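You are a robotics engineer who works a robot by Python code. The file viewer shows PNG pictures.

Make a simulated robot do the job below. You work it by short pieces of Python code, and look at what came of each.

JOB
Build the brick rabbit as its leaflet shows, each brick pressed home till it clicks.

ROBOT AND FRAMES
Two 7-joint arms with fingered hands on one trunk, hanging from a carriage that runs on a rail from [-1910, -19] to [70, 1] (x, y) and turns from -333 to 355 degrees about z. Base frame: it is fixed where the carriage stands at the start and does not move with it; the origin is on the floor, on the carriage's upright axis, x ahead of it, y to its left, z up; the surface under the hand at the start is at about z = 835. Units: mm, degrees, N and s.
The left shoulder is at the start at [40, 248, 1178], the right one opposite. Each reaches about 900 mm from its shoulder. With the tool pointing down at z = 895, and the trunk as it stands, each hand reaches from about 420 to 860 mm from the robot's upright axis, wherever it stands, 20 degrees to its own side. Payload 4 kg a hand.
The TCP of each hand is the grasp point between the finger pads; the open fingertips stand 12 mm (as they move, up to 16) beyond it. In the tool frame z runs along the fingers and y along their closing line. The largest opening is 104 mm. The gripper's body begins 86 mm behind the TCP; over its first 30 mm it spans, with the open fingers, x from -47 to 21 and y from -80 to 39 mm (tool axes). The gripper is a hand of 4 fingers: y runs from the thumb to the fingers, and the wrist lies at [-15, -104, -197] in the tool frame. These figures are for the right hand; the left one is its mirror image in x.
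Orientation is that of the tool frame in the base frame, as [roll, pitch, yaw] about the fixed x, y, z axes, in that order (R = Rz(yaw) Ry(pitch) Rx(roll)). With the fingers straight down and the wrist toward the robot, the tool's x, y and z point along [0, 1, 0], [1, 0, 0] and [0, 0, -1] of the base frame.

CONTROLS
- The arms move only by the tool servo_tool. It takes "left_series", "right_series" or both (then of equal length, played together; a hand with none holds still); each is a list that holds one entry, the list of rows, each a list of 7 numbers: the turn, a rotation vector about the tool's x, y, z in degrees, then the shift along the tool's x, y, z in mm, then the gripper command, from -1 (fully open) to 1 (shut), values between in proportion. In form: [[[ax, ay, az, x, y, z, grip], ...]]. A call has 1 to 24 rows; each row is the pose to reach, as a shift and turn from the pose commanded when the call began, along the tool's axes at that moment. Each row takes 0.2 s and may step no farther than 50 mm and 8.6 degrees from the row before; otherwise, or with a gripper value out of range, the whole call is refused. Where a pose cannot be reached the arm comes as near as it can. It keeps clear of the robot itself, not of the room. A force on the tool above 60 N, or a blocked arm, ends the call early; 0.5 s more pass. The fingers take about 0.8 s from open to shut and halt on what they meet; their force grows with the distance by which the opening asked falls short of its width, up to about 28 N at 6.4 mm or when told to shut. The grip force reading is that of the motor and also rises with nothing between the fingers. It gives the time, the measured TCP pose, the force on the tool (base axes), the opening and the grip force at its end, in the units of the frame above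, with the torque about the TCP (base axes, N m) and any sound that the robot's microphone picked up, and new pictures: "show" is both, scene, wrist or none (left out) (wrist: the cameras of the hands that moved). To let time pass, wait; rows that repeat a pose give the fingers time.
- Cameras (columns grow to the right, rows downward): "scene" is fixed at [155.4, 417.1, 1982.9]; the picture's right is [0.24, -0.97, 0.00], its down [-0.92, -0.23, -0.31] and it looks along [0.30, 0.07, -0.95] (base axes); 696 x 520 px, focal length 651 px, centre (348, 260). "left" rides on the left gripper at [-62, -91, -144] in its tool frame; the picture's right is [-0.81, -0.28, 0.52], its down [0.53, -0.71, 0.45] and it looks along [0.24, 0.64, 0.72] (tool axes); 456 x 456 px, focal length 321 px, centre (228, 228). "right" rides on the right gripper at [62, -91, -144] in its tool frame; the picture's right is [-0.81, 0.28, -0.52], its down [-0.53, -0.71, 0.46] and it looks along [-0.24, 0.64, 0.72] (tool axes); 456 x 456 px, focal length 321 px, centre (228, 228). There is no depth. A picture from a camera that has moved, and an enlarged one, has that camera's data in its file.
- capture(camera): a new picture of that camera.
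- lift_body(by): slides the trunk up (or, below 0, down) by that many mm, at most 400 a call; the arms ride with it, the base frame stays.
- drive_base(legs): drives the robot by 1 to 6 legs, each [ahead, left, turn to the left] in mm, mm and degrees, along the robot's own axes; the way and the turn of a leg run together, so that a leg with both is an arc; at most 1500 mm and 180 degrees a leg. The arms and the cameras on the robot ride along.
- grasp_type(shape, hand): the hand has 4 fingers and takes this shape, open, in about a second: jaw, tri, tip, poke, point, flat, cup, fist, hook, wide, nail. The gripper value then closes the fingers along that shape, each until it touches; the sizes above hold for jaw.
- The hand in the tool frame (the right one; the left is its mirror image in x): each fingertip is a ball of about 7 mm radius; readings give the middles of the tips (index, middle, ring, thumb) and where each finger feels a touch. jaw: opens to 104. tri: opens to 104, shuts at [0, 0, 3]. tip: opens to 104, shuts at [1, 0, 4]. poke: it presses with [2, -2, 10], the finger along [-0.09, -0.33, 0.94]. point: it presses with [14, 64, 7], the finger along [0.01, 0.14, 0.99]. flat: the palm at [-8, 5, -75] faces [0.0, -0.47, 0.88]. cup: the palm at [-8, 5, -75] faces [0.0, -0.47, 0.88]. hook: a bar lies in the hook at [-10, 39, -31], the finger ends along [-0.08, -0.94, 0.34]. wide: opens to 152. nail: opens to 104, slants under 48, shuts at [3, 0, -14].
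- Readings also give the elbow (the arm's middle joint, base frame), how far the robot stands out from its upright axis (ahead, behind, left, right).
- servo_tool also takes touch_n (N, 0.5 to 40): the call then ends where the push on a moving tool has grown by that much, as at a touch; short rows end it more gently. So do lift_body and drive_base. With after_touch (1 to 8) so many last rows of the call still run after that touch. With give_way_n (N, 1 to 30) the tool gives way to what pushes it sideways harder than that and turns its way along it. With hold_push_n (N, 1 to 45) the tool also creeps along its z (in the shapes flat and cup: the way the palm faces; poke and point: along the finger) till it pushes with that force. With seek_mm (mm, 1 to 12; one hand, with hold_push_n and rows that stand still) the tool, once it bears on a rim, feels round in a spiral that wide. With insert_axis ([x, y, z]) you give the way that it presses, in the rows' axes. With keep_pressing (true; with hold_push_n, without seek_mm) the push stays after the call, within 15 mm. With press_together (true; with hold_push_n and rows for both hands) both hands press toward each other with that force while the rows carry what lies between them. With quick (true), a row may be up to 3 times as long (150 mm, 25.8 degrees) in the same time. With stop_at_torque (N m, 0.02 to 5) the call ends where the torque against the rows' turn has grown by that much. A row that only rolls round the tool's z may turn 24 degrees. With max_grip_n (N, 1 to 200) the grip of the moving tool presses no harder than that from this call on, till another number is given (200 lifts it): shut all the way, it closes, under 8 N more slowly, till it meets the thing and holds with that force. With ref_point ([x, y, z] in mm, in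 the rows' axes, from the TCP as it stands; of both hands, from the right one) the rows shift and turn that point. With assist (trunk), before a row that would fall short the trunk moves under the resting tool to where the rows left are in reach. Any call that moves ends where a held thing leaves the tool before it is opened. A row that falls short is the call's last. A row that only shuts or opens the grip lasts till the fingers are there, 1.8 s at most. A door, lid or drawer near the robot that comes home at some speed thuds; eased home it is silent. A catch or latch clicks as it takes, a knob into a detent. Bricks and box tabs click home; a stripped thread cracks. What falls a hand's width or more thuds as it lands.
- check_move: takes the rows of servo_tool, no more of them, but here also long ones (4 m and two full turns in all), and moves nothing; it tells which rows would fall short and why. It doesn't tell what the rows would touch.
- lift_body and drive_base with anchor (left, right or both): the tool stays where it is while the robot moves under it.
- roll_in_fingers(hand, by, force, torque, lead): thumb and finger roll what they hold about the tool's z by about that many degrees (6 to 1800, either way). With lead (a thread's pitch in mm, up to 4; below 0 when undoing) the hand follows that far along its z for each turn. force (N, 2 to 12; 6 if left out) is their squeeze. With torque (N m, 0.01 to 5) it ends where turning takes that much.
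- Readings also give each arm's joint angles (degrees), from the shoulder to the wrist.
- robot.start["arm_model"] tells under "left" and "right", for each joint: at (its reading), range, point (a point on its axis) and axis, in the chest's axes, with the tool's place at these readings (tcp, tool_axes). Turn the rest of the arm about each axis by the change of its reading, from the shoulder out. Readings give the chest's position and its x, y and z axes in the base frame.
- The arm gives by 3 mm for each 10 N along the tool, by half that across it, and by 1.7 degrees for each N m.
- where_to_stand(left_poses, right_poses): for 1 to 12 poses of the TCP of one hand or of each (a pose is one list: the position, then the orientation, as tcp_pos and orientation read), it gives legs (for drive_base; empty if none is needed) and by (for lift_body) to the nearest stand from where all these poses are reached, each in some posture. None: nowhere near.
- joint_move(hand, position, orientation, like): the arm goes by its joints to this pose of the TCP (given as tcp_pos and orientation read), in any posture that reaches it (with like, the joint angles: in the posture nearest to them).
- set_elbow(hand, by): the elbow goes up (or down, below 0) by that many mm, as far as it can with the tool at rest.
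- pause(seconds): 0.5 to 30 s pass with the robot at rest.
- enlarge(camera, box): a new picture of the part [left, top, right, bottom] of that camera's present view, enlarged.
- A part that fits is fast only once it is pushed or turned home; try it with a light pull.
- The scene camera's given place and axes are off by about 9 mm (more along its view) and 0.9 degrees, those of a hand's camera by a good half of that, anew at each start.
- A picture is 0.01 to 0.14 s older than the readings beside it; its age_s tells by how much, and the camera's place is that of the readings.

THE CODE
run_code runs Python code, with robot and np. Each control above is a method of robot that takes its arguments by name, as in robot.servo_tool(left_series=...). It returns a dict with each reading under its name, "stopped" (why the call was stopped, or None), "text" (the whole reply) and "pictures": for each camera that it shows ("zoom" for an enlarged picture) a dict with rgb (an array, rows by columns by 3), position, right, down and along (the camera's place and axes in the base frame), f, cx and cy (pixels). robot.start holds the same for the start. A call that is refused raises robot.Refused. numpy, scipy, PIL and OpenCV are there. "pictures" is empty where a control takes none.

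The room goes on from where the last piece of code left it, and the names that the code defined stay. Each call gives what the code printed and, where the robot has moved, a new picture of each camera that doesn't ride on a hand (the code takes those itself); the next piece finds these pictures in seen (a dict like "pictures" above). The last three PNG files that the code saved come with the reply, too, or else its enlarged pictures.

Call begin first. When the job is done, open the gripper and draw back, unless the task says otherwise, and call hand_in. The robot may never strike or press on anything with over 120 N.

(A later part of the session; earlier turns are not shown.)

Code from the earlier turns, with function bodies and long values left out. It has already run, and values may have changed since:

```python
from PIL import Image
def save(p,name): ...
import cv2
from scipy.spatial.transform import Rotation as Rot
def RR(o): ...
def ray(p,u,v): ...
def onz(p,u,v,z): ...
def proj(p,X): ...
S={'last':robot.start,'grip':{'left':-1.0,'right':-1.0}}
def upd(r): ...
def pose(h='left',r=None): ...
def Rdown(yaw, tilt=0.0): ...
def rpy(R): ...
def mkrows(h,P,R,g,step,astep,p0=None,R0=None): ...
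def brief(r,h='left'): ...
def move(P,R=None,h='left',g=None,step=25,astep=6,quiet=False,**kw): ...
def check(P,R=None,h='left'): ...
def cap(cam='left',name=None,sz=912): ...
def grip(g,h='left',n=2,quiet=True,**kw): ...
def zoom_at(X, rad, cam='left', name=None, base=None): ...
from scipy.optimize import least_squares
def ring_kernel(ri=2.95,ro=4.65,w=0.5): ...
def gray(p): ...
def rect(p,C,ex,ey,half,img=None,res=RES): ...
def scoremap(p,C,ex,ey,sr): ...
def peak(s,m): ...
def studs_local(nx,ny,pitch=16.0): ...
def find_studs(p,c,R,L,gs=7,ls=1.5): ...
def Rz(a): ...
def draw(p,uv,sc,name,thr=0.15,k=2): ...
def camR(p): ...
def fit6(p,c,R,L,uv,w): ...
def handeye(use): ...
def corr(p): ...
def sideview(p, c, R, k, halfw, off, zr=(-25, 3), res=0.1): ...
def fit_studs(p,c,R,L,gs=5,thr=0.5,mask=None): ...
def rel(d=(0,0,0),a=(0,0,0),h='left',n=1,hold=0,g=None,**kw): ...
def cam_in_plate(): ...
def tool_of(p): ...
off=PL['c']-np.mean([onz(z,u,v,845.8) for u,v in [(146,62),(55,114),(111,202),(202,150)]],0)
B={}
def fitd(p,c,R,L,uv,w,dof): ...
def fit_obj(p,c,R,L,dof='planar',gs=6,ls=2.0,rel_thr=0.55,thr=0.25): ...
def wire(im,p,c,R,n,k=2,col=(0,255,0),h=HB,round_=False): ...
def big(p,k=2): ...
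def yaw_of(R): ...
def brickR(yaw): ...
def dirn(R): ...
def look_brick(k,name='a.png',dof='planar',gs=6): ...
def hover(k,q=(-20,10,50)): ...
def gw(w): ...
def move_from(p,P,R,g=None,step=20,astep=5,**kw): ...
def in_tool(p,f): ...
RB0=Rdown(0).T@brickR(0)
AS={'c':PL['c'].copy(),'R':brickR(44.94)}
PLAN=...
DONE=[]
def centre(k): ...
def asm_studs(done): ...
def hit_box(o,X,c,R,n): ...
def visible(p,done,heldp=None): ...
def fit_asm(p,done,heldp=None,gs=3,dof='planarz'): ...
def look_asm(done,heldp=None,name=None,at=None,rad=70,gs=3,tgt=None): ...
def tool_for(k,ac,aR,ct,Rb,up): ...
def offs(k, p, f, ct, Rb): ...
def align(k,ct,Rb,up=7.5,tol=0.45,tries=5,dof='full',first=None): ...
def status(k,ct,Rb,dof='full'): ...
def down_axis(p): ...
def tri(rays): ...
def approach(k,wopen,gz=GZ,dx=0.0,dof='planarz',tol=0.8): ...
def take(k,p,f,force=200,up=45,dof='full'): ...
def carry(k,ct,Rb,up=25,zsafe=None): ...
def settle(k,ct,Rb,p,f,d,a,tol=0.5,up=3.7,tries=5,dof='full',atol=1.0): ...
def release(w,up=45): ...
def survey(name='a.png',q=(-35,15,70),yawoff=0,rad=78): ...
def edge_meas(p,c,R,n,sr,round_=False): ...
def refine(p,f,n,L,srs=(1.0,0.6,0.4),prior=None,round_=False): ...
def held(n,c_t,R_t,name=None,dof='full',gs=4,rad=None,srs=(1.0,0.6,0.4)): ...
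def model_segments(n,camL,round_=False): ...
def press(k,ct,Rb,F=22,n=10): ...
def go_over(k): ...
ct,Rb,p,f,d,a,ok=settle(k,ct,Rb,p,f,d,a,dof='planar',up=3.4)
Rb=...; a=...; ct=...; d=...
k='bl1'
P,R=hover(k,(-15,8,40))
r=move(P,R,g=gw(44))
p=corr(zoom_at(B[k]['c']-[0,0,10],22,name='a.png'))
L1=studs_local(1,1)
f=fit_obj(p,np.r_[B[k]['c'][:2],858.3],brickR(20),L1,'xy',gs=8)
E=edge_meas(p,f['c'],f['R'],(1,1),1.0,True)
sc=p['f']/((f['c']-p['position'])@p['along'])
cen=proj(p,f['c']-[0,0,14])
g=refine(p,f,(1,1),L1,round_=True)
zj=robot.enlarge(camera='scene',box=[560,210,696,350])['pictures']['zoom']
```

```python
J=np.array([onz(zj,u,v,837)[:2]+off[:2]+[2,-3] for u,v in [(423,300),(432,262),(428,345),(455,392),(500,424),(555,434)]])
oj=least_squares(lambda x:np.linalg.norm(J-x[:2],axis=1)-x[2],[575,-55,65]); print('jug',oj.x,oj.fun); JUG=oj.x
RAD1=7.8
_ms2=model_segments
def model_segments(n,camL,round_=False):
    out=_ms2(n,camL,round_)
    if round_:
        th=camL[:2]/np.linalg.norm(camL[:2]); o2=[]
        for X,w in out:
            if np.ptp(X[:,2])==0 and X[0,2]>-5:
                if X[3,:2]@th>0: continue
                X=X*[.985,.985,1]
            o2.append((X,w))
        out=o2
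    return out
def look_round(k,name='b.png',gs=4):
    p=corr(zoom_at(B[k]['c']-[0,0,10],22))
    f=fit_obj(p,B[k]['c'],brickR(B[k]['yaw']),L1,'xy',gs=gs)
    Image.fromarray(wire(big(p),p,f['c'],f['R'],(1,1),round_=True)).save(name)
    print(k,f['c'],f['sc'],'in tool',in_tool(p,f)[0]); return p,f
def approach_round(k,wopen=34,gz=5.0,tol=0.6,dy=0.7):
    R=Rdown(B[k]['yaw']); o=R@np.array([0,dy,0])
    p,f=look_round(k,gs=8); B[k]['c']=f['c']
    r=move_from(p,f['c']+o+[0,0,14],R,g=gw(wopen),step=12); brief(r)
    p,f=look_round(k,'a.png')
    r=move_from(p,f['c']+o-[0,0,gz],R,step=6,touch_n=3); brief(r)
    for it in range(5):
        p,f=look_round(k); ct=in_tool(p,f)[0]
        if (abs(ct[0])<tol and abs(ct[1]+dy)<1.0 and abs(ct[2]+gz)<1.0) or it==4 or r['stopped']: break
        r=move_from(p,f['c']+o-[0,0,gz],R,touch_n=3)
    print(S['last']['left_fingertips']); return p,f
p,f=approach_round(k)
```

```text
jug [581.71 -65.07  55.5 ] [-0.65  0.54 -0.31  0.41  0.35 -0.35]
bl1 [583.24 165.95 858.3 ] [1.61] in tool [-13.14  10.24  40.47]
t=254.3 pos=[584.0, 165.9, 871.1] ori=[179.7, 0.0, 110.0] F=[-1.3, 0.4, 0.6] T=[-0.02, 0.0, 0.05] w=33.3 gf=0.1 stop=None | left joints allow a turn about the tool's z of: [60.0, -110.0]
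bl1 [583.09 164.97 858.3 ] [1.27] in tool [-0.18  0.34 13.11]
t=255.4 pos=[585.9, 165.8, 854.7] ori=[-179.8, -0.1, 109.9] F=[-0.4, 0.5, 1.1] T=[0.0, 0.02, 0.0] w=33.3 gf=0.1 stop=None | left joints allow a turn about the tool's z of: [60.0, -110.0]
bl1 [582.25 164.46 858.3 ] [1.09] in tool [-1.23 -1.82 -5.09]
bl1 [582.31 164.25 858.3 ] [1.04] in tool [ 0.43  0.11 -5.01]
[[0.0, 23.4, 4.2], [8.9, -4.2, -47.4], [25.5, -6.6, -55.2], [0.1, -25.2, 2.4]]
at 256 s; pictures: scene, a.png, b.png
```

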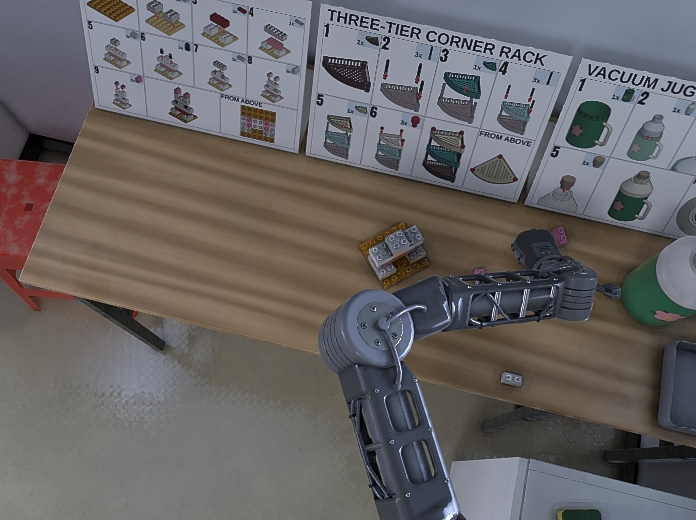

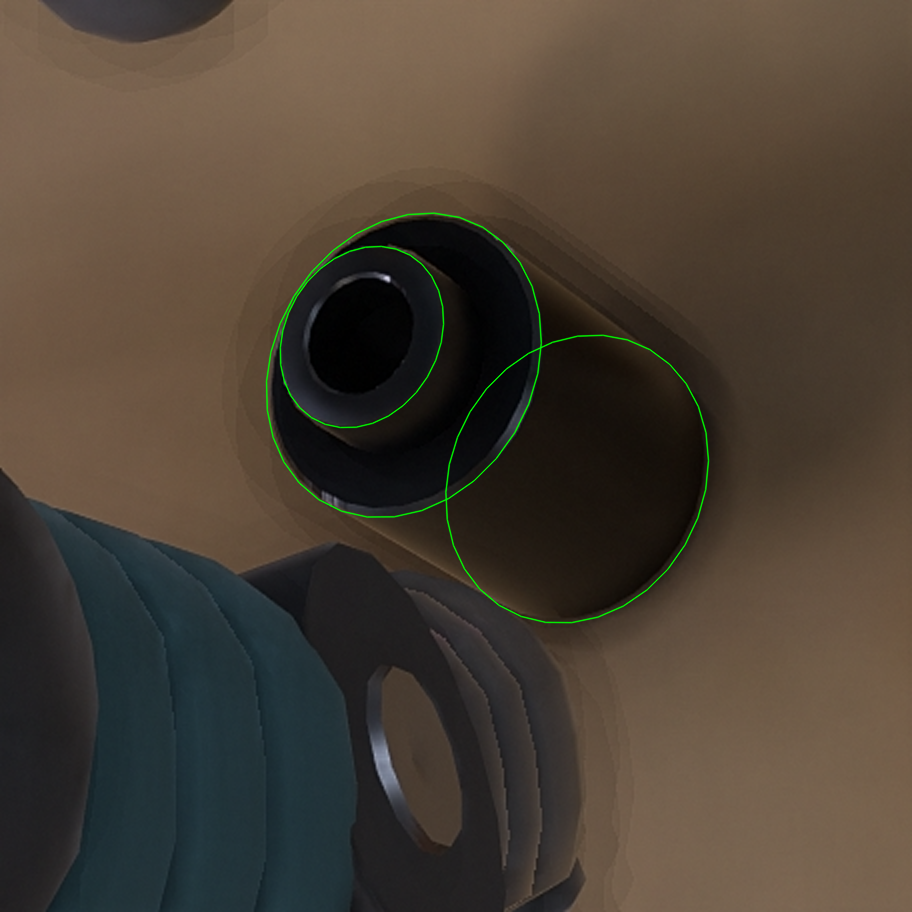

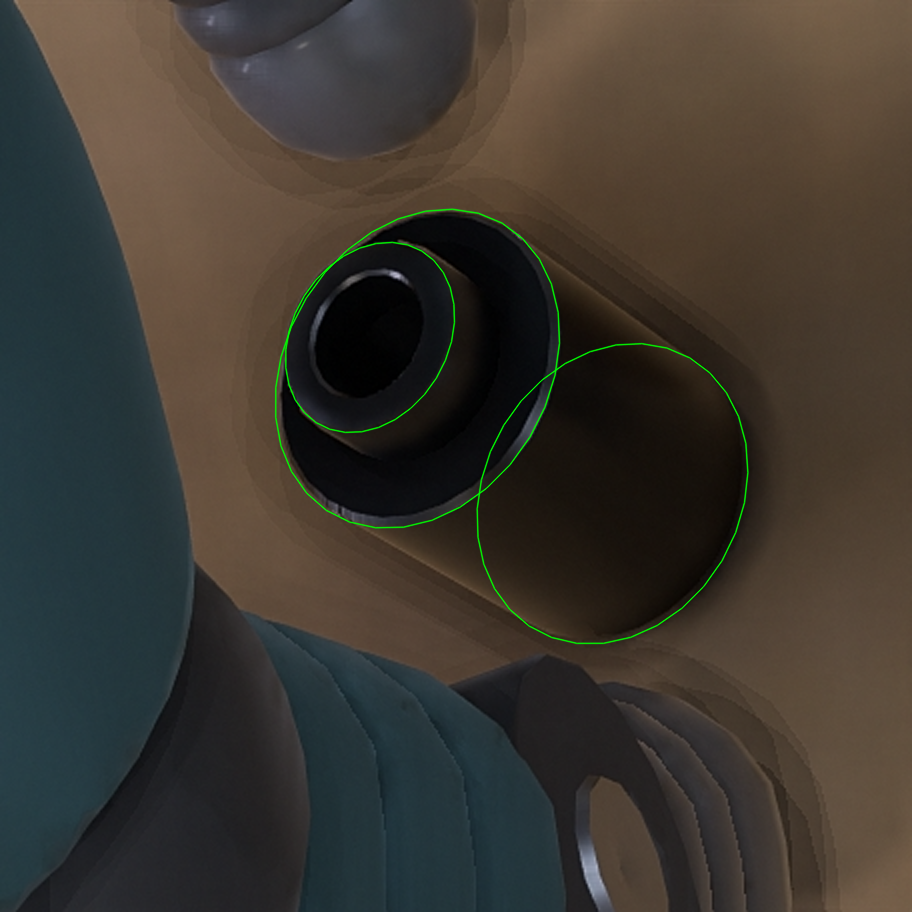

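```python
ct0=in_tool(p,f)[0]
r=grip(1,n=4,max_grip_n=7); brief(r); print(r['left_fingertips'])
r=grip(1,n=2,max_grip_n=12); brief(r); print(r['left_fingertips'])
p,f=look_round(k,'a.png')
r=rel((0,0,-40),n=5); brief(r)
def held_round(c_t,R_t,name='b.png',zprior=None,zs=0.5,gs=3):
    P,Rt=pose(); p=corr(zoom_at(P+Rt@(c_t+[0,0,10]),20)); P,Rt=tool_of(p)
    f=fit_obj(p,P+Rt@c_t,Rt@R_t,L1,'xy',gs=gs)
    zp=c_t[2] if zprior is None else zprior
    f=refine(p,f,(1,1),L1,srs=(1.5,0.8,0.4),round_=True,prior=lambda c,R:np.array([((Rt.T@(c-P))[2]-zp)/zs*0.7*3**0]*12))
    ct,Rb=in_tool(p,f)
    # no spin about its own axis
    ax=Rb[:,2]; v=np.cross(RB0[:,2],ax); Rb=Rot.from_rotvec(v/max(1e-9,np.linalg.norm(v))*np.arcsin(min(1,np.linalg.norm(v)))).as_matrix()@RB0
    print('held',ct,'tilt',Rot.from_matrix(Rb@RB0.T).as_rotvec(degrees=True),'edge %.2f/%d'%(f['ee'],len(f['er'])),f['sc'])
    im=wire(big(p),p,f['c'],f['R'],(1,1),round_=True)
    for u,e in zip(f['E'],f['er']): cv2.circle(im,(int(u[0]*2),int(u[1]*2)),3,(0,255,255) if abs(e)<1 else (255,0,255),1)
    Image.fromarray(im).save(name); return ct,Rb
ct,Rb=held_round(in_tool(p,f)[0],RB0)
```

```text
t=257.8 pos=[585.0, 164.8, 853.4] ori=[-179.8, -0.1, 109.9] F=[0.5, 0.1, 0.2] T=[-0.01, -0.01, 0.0] w=8.4 gf=6.7 stop=None | left_touch: [[-0.4, 8.2, 4.2], -, -, [-0.8, -8.7, 3.2]] | left joints allow a turn about the tool's z of: [60.0, -110.0]
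[[-1.5, 12.8, 4.7], [9.0, -3.4, -53.5], [24.6, -6.1, -61.9], [0.0, -13.4, 2.8]]
t=258.4 pos=[585.0, 164.8, 853.4] ori=[-179.8, -0.1, 109.9] F=[0.5, 0.3, -0.7] T=[0.0, 0.0, 0.0] w=7.7 gf=12.2 stop=None | left_touch: [[0.1, 8.4, 3.5], -, -, [-0.2, -7.3, 3.2]] | left joints allow a turn about the tool's z of: [60.0, -110.0]
[[-0.6, 12.0, 4.5], [9.3, -3.6, -57.5], [24.6, -5.4, -65.6], [0.0, -13.4, 2.8]]
bl1 [582.88 165.   858.3 ] [0.73] in tool [ 0.62  0.58 -4.46]
t=259.8 pos=[581.6, 164.7, 893.7] ori=[-179.8, -0.1, 109.9] F=[0.1, 0.9, 0.3] T=[0.02, 0.0, 0.01] w=7.6 gf=12.3 stop=None | left_touch: [[-0.1, 8.1, 3.8], -, -, [-0.2, -8.4, 3.8]] | left joints allow a turn about the tool's z of: [220.0, -110.0]
held [ 0.57  0.59 -4.46] tilt [ 0.82 -0.14 -0.  ] edge 0.04/11 [0.55]
at 260 s; pictures: scene, a.png, b.png
```

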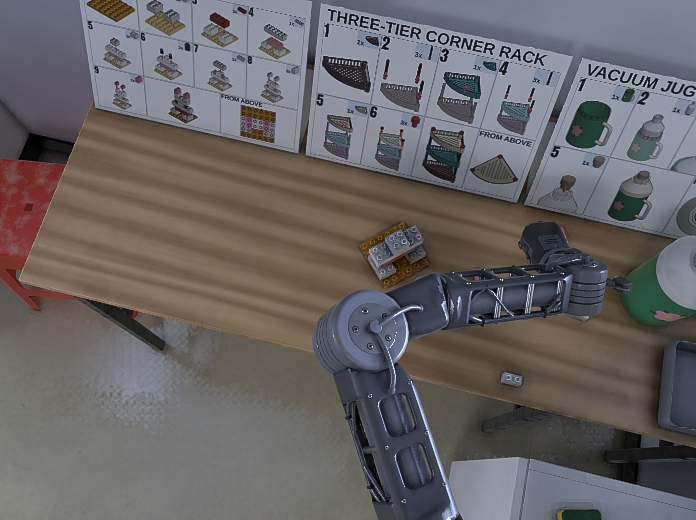

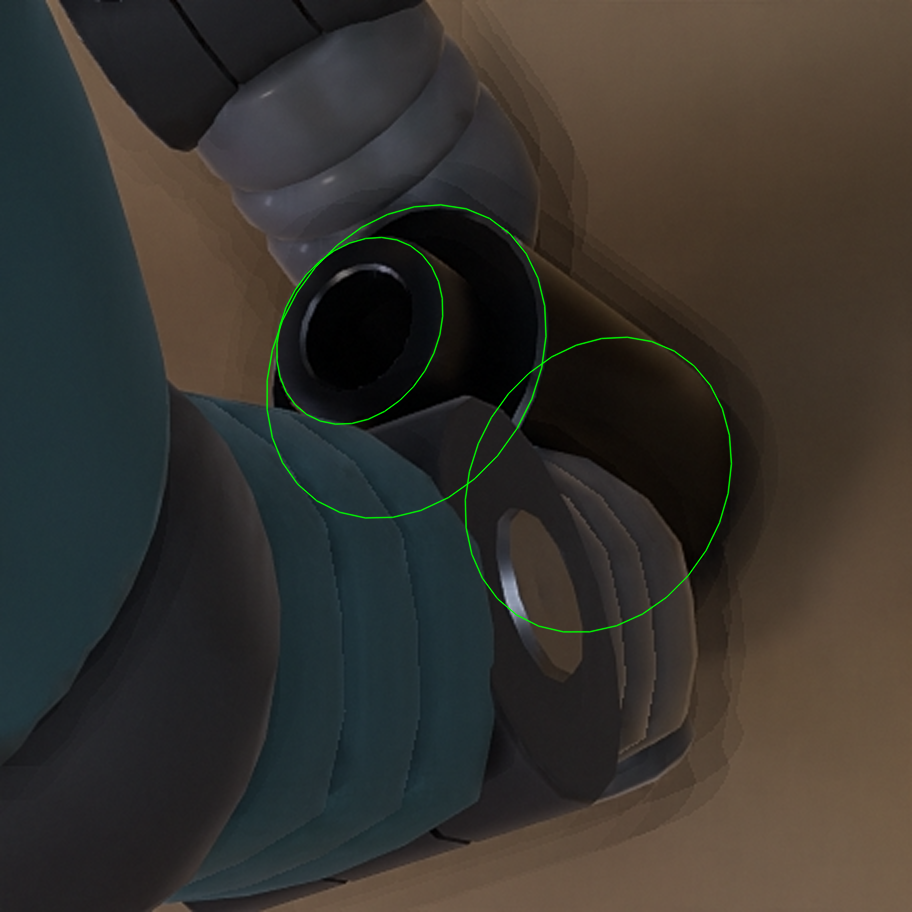

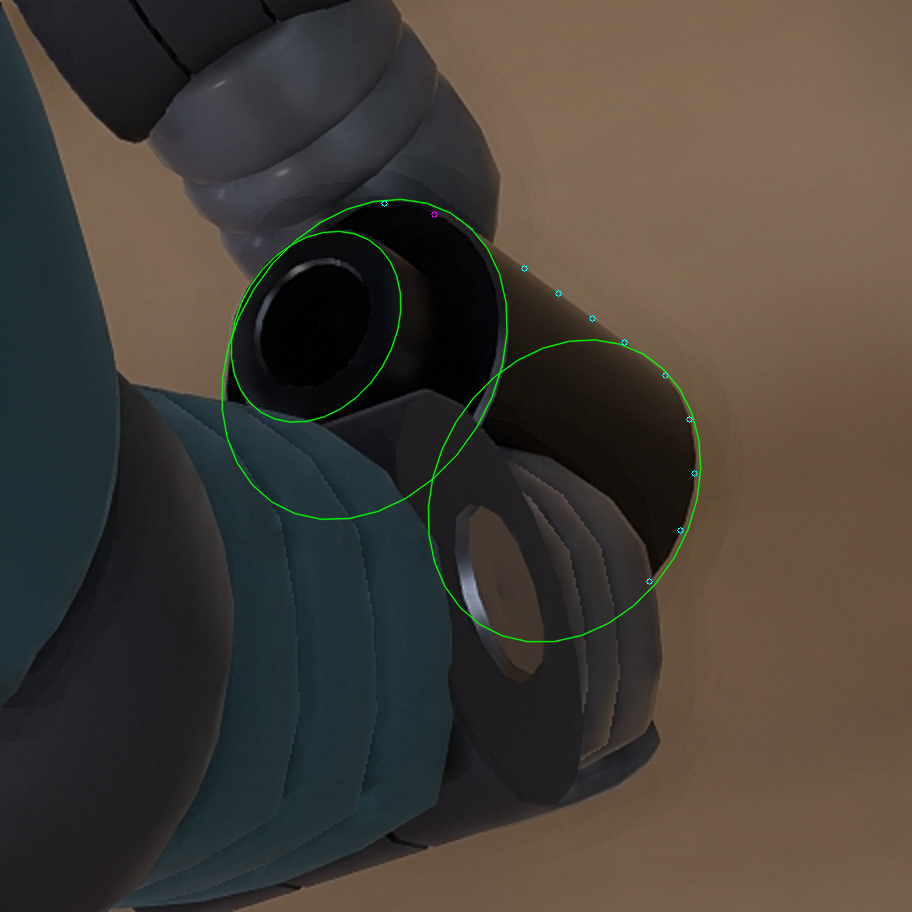

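```python
PLAN['bl1']=(4,2,1,1,4); PLAN['bl2']=(1,2,1,1,4)
_held=held; HP={'z':-5.2,'spin':-5.0}
def held(n,c_t,R_t,name=None,dof='full',gs=4,**kw):
    if tuple(n)==(1,1):
        ct,Rb=held_round(c_t,R_t,name or 'b.png',zprior=HP['z'],gs=2); return ct,Rb@Rz(-HP['spin'])
    return _held(n,c_t,R_t,name,dof,gs,**kw)
ct,Rb=held((1,1),ct,Rb)
carry(k,ct,Rb,up=32)
ct,Rb,p,f,d,a=status(k,ct,Rb)
```

```text
held [ 0.24  0.08 -5.2 ] tilt [0.57 0.14 0.  ] edge 0.14/11 [0.55]
t=263.2 pos=[554.4, 384.6, 964.3] ori=[179.4, 0.4, 128.7] F=[-0.4, -0.3, -0.1] T=[0.02, 0.02, 0.01] w=7.6 gf=12.2 stop=None | left_touch: [[-0.6, 8.2, 4.2], -, -, [-0.5, -7.9, 2.7]] | left joints allow a turn about the tool's z of: [220.0, -110.0]
t=264.3 pos=[554.3, 389.0, 950.6] ori=[179.2, -0.1, 128.7] F=[0.4, 0.7, 0.1] T=[0.0, -0.01, 0.01] w=7.6 gf=11.8 stop=None | left_touch: [[-1.0, 7.4, 4.7], -, -, [-0.5, -8.0, 2.8]] | left joints allow a turn about the tool's z of: [220.0, -110.0]
[179.6, 538.3, 1196.5] [107.4, 68.9, -113.5, 111.8, 54.8, -76.9, 87.6]
held [ 0.27  0.16 -5.2 ] tilt [ 0.66 -0.06 -0.  ] edge 0.11/12 [0.71]
asm [542.7  411.46 846.55] yaw 43.70 e 0.16 n 15
  off [-1.15 -0.08 32.91] ang [ 0.15  0.09 -0.03]
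at 264 s; pictures: scene, b.png, a.png
```

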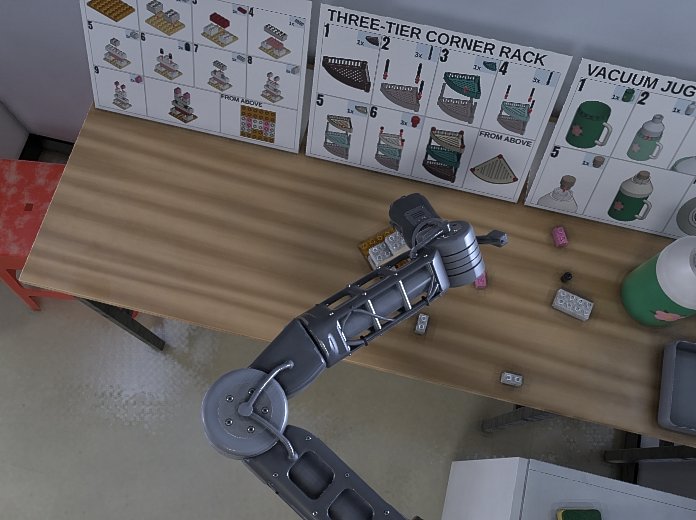

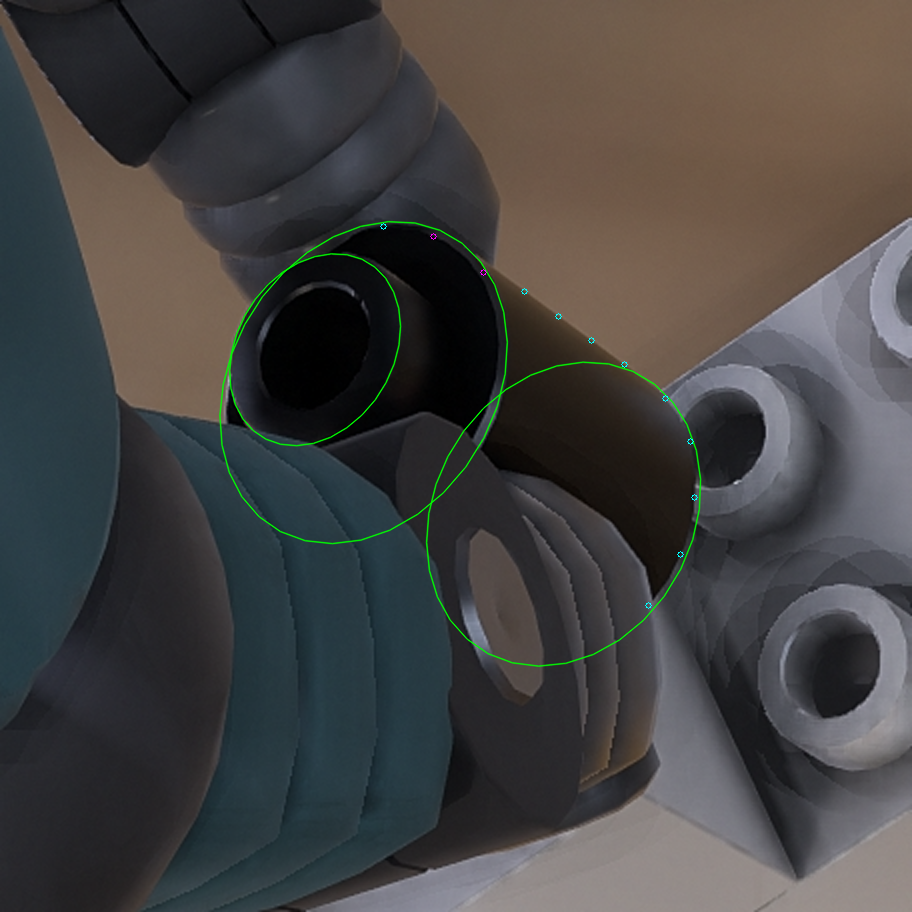

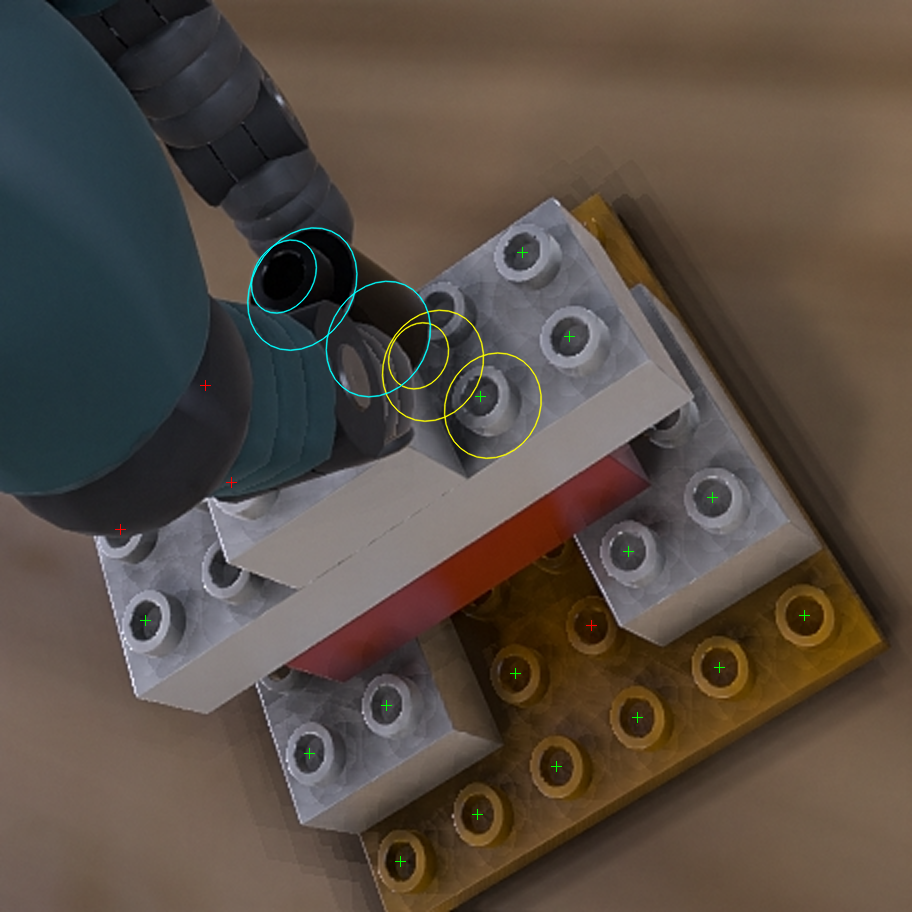

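```python
AS['c'][:2]=f['c'][:2]; AS['R']=f['R']
def goto_off(k,p,f,ct,Rb,o,**kw):
    P,R=tool_for(k,f['c'],f['R'],ct,Rb,o[2]); r=move_from(p,P+f['R']@np.array([o[0],o[1],0.]),R,**kw)
    print('   F',r['left_wrist_force'],r['stopped'],'CLICK' if 'click' in r['text'] else ''); return r
r=goto_off(k,p,f,ct,Rb,(2.5,0,7),step=4,touch_n=2.5)
ct,Rb,p,f,d,a=status(k,ct,Rb)
for it in range(4):
    if np.hypot(d[0]-0.2,d[1])<0.6 and d[2]<7.5: break
    r=goto_off(k,p,f,ct,Rb,(0.3,0,6)); ct,Rb,p,f,d,a=status(k,ct,Rb)
```

```text
F [0.1, -0.2, 0.1] None 
held [ 0.29  0.14 -5.2 ] tilt [ 0.49 -0.24 -0.  ] edge 0.16/11 [0.65]
asm [543.12 411.76 845.76] yaw 43.68 e 0.19 n 15
  off [ 3.31 -0.59  4.25] ang [ 0.07 -0.5  -0.04]
   F [0.5, -0.5, -0.3] None 
held [ 0.28  0.16 -5.2 ] tilt [ 0.46 -0.2  -0.  ] edge 0.19/11 [0.77]
asm [543.66 411.6  845.63] yaw 43.77 e 0.18 n 14
  off [-0.05  0.16  6.39] ang [-0.07  0.1  -0.14]
at 267 s; pictures: scene, b.png, a.png
```

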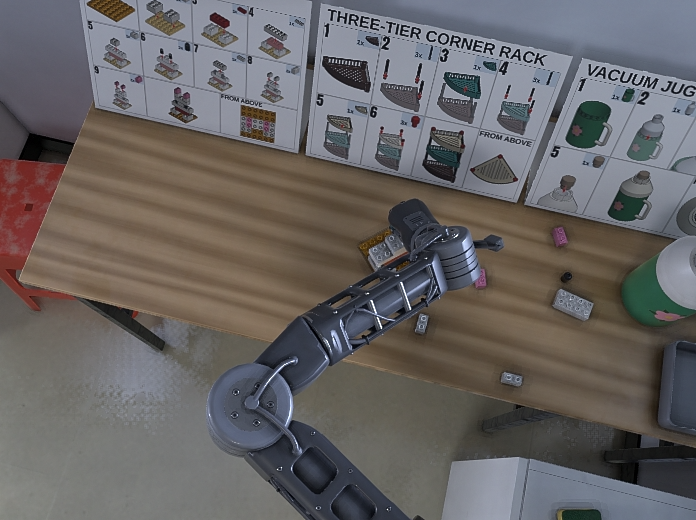

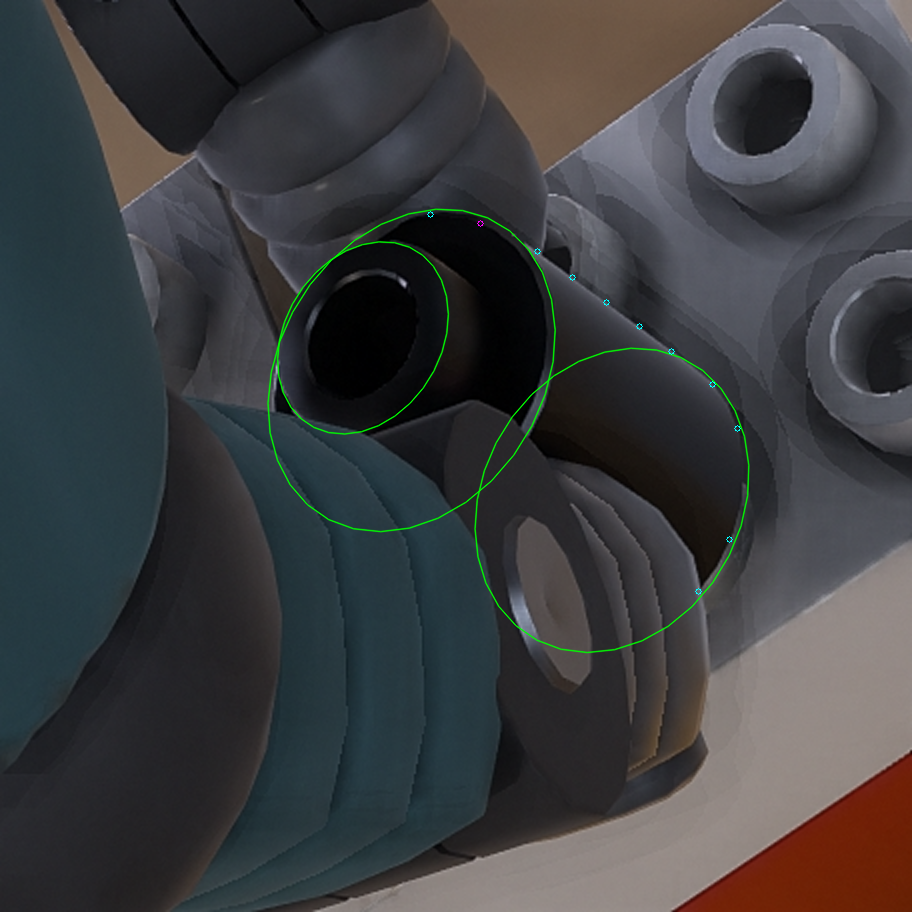

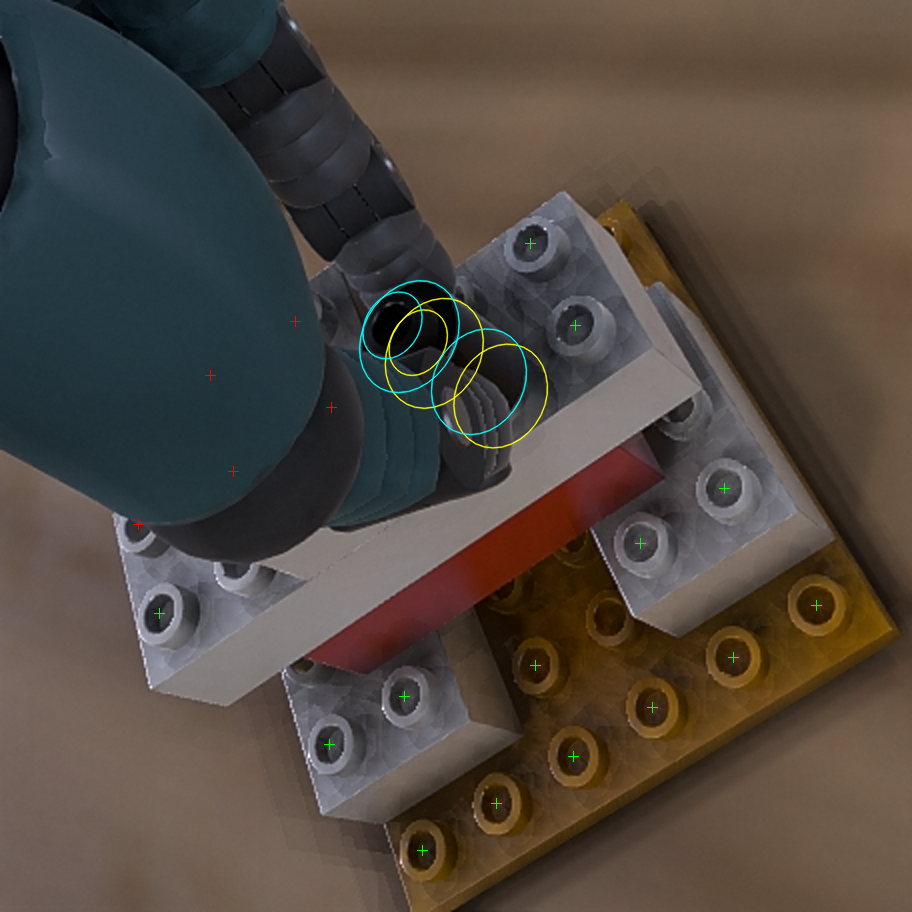

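```python
r=rel(down_axis(p)*6,n=6,touch_n=2.5); brief(r)
ct,Rb,p,f,d,a=status(k,ct,Rb)
```

```text
t=268.3 pos=[556.0, 388.1, 920.8] ori=[179.6, -0.4, 128.6] F=[0.3, 1.5, 1.5] T=[0.0, 0.0, 0.0] w=7.6 gf=12.4 stop=None | left_touch: [[-0.4, 7.5, 4.3], -, -, [-0.4, -6.8, 2.9]] | left joints allow a turn about the tool's z of: [220.0, -110.0]
held [ 0.24  0.36 -5.2 ] tilt [0.29 0.64 0.  ] edge 0.22/12 [0.82]
asm [544.95 410.61 846.98] yaw 44.11 e 0.18 n 14
  off [-0.27  0.59  2.28] ang [ 0.28  0.98 -0.47]
at 268 s; pictures: scene, b.png, a.png
```

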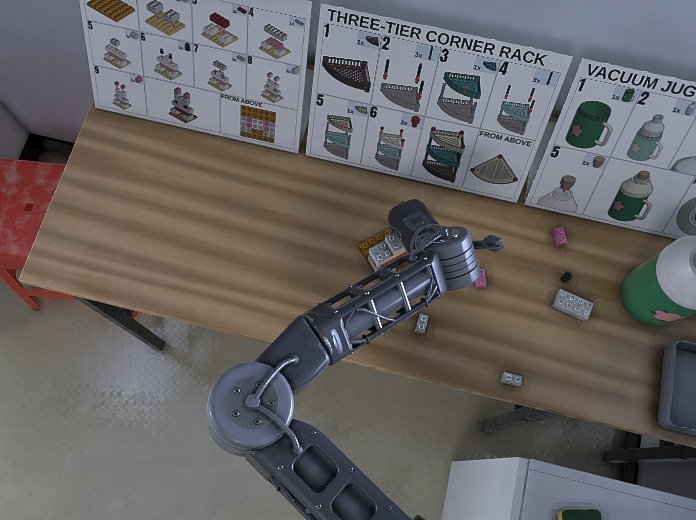

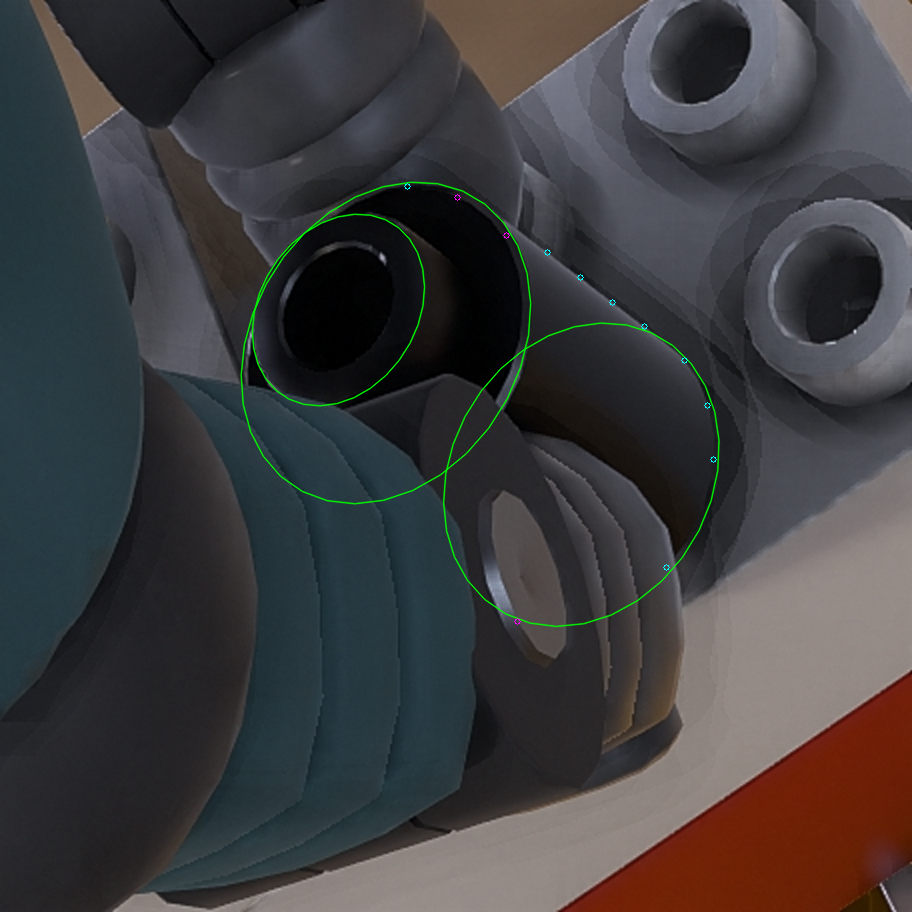

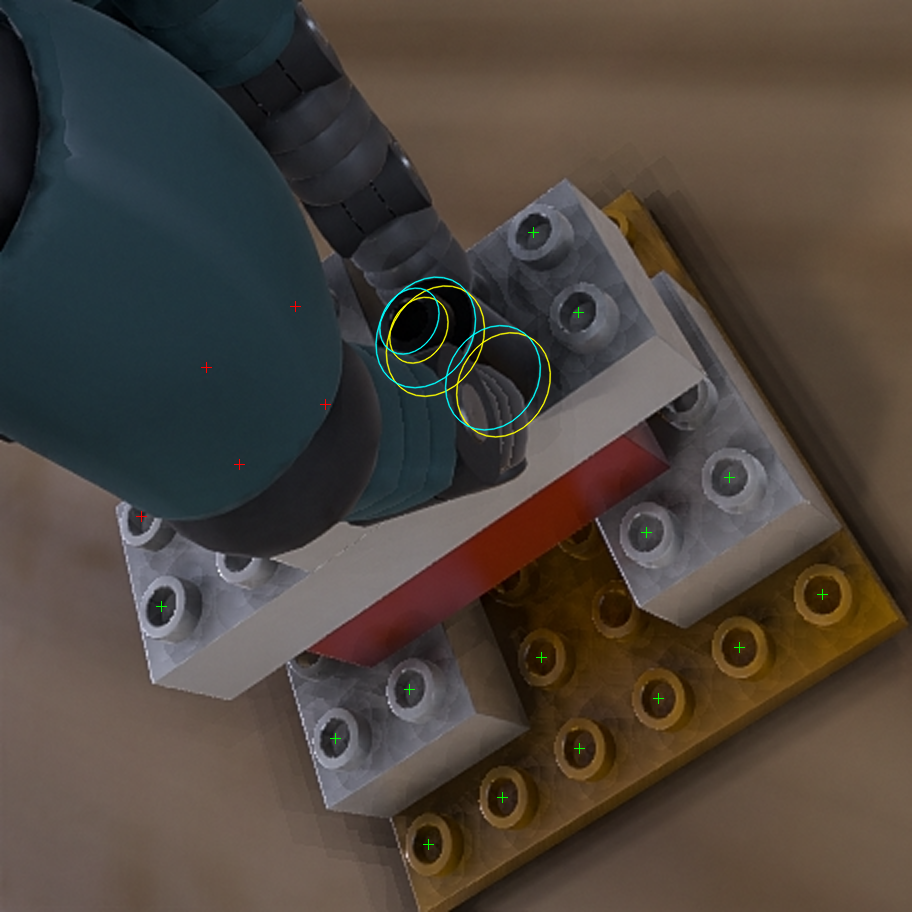

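```python
AS['c'][:2]=f['c'][:2]; AS['R']=f['R']; HP['z']=-6.0
r=rel(n=8,hold_push_n=10); brief(r)
ct,Rb,p,f,d,a=status(k,ct,Rb)
```

```text
t=270.2 pos=[557.3, 389.1, 915.7] ori=[179.4, -0.1, 128.5] F=[-3.6, -0.2, 11.3] T=[-0.01, -0.01, 0.03] w=7.7 gf=12.2 stop=None | left_touch: [[-1.8, 7.6, 3.9], -, -, [0.6, -7.7, 3.0]] | left joints allow a turn about the tool's z of: [220.0, -110.0] | heard: click
held [ 0.84  0.19 -6.01] tilt [ 0.33 -0.49 -0.  ] edge 0.43/11 [0.88]
asm [543.52 410.83 845.44] yaw 43.99 e 0.17 n 14
  off [-0.31  1.08 -1.49] ang [ 0.22 -0.33 -0.42]
at 270 s; pictures: scene, b.png, a.png
```

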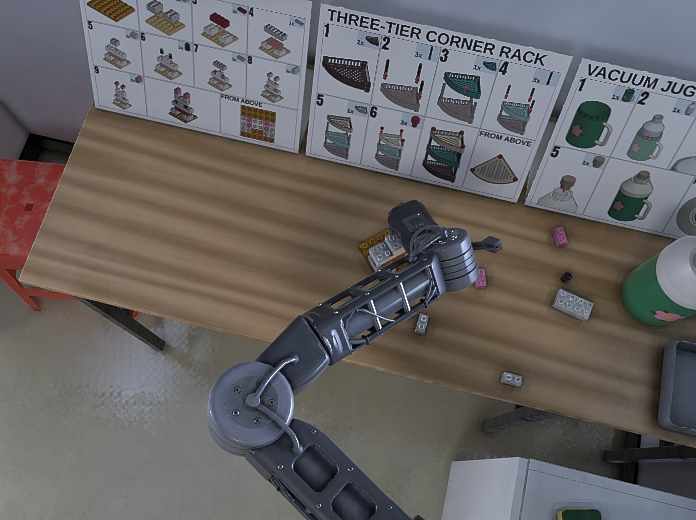

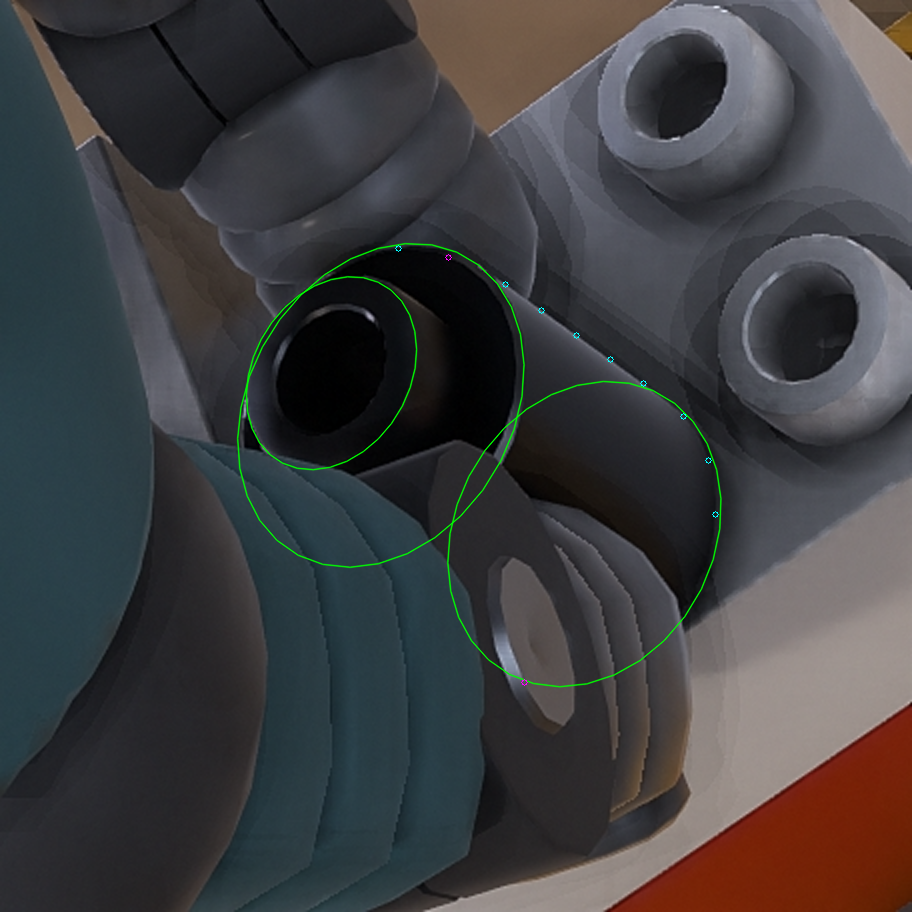

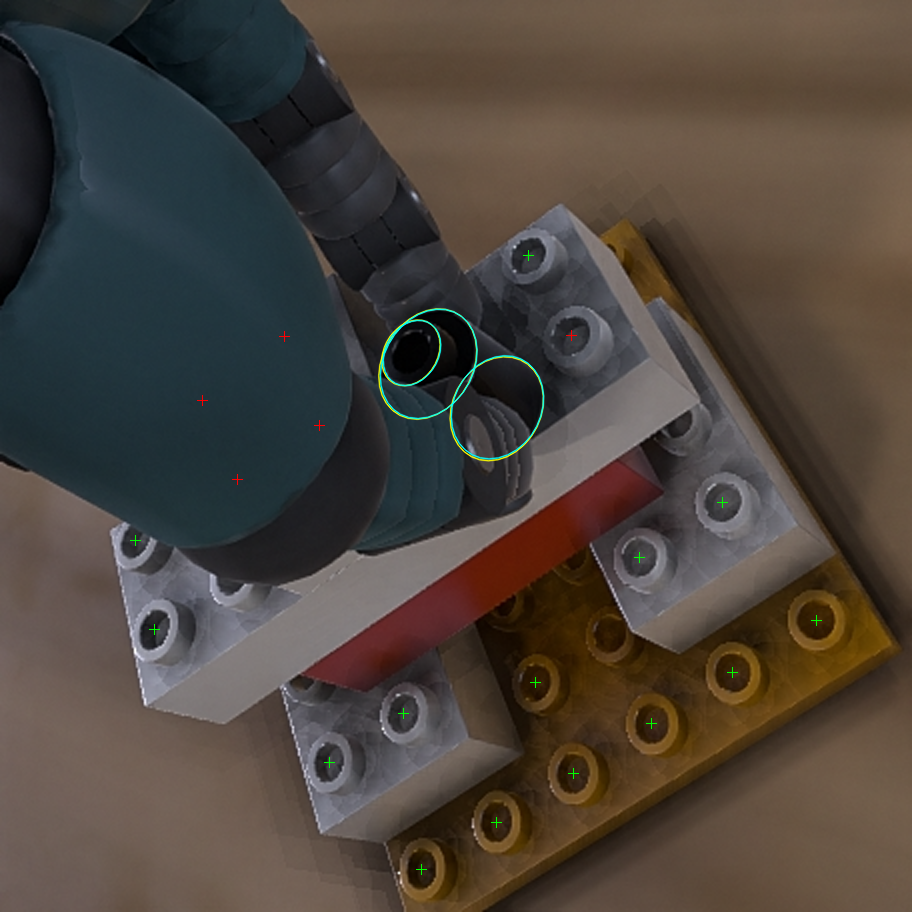

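```python
AS['c'][:2]=f['c'][:2]; AS['R']=f['R']
def release2(w,side,up=45):
    r=upd(robot.pause(seconds=0.5)); F=r['left_wrist_force'][2]
    if F>4: r=rel((0,0,-0.36*(F-2))); print(' eased',r['left_wrist_force'])
    r=grip(gw(w),n=3); brief(r)
    r=upd(robot.servo_tool(left_series=[[[0,0,0,side*min(1,q/2),0,-up*max(0,q-1)/5,S['grip']['left']] for q in range(1,7)]])); brief(r)
release2(30,-2.0); DONE.append(k); p,f=survey('c.png')
k='bl2'; B[k]['yaw']=-65; B[k]['c']=np.array([577,95.5,858.3])
print(check(B[k]['c']-[0,0,5],Rdown(-65)))
go_over(k)
P,R=hover(k,(-15,8,40)); r=move(P,R,g=gw(44)); print(r['left_elbow'],r['left_joint angles'])
cap('left','a.png');
```

```text
eased [-0.2, 0.0, 4.4]
t=273.1 pos=[556.0, 389.9, 916.0] ori=[179.8, -0.5, 128.7] F=[0.5, -0.8, 1.0] T=[0.02, 0.01, -0.01] w=28.7 gf=0.1 stop=None | left joints allow a turn about the tool's z of: [220.0, -110.0]
t=274.7 pos=[556.0, 389.5, 958.4] ori=[179.8, -0.5, 128.7] F=[0.0, 0.9, -1.1] T=[0.02, 0.0, 0.02] w=28.5 gf=0.0 stop=None | left joints allow a turn about the tool's z of: [220.0, -110.0]
asm [543.33 410.32 846.57] yaw 44.03 e 0.15 n 22
level 0 side -1 height error 0.01
level 0 side 1 height error -0.0
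level 1 side -1 height error [0.1 0. ]
level 1 side 1 height error [-0.   0.1]
level 3 side -1 height error [0.1 0.1 0.1 0.3]
level 3 side 1 height error [-0.  0.]
level 4 side -1 height error [0.1 0.1]
level 4 side 1 height error [-0.  0.  0.]
every row is in reach
left fingertips at the last pose, as now bent (base frame): [[602.0, 43.0, 850.0], [583.0, 102.0, 900.0], [597.0, 112.0, 909.0], [552.0, 149.0, 852.0]]
t=283.5 pos=[592.6, 112.5, 975.4] ori=[-179.6, 0.1, 25.0] F=[0.1, -0.2, 0.1] T=[-0.03, -0.01, 0.01] w=97.2 gf=0.1 stop=None | left joints allow a turn about the tool's z of: [100.0, -210.0]
t=285.0 pos=[587.0, 108.7, 900.2] ori=[179.8, -0.2, 25.3] F=[-0.5, 0.2, 0.9] T=[0.0, 0.02, -0.01] w=48.1 gf=7.0 stop=None | left joints allow a turn about the tool's z of: [140.0, -190.0]
[302.3, 442.8, 1169.1] [91.3, 42.1, -103.0, 89.9, 105.9, -42.9, -25.0]
at 285 s; pictures: scene, c.png, a.png
```

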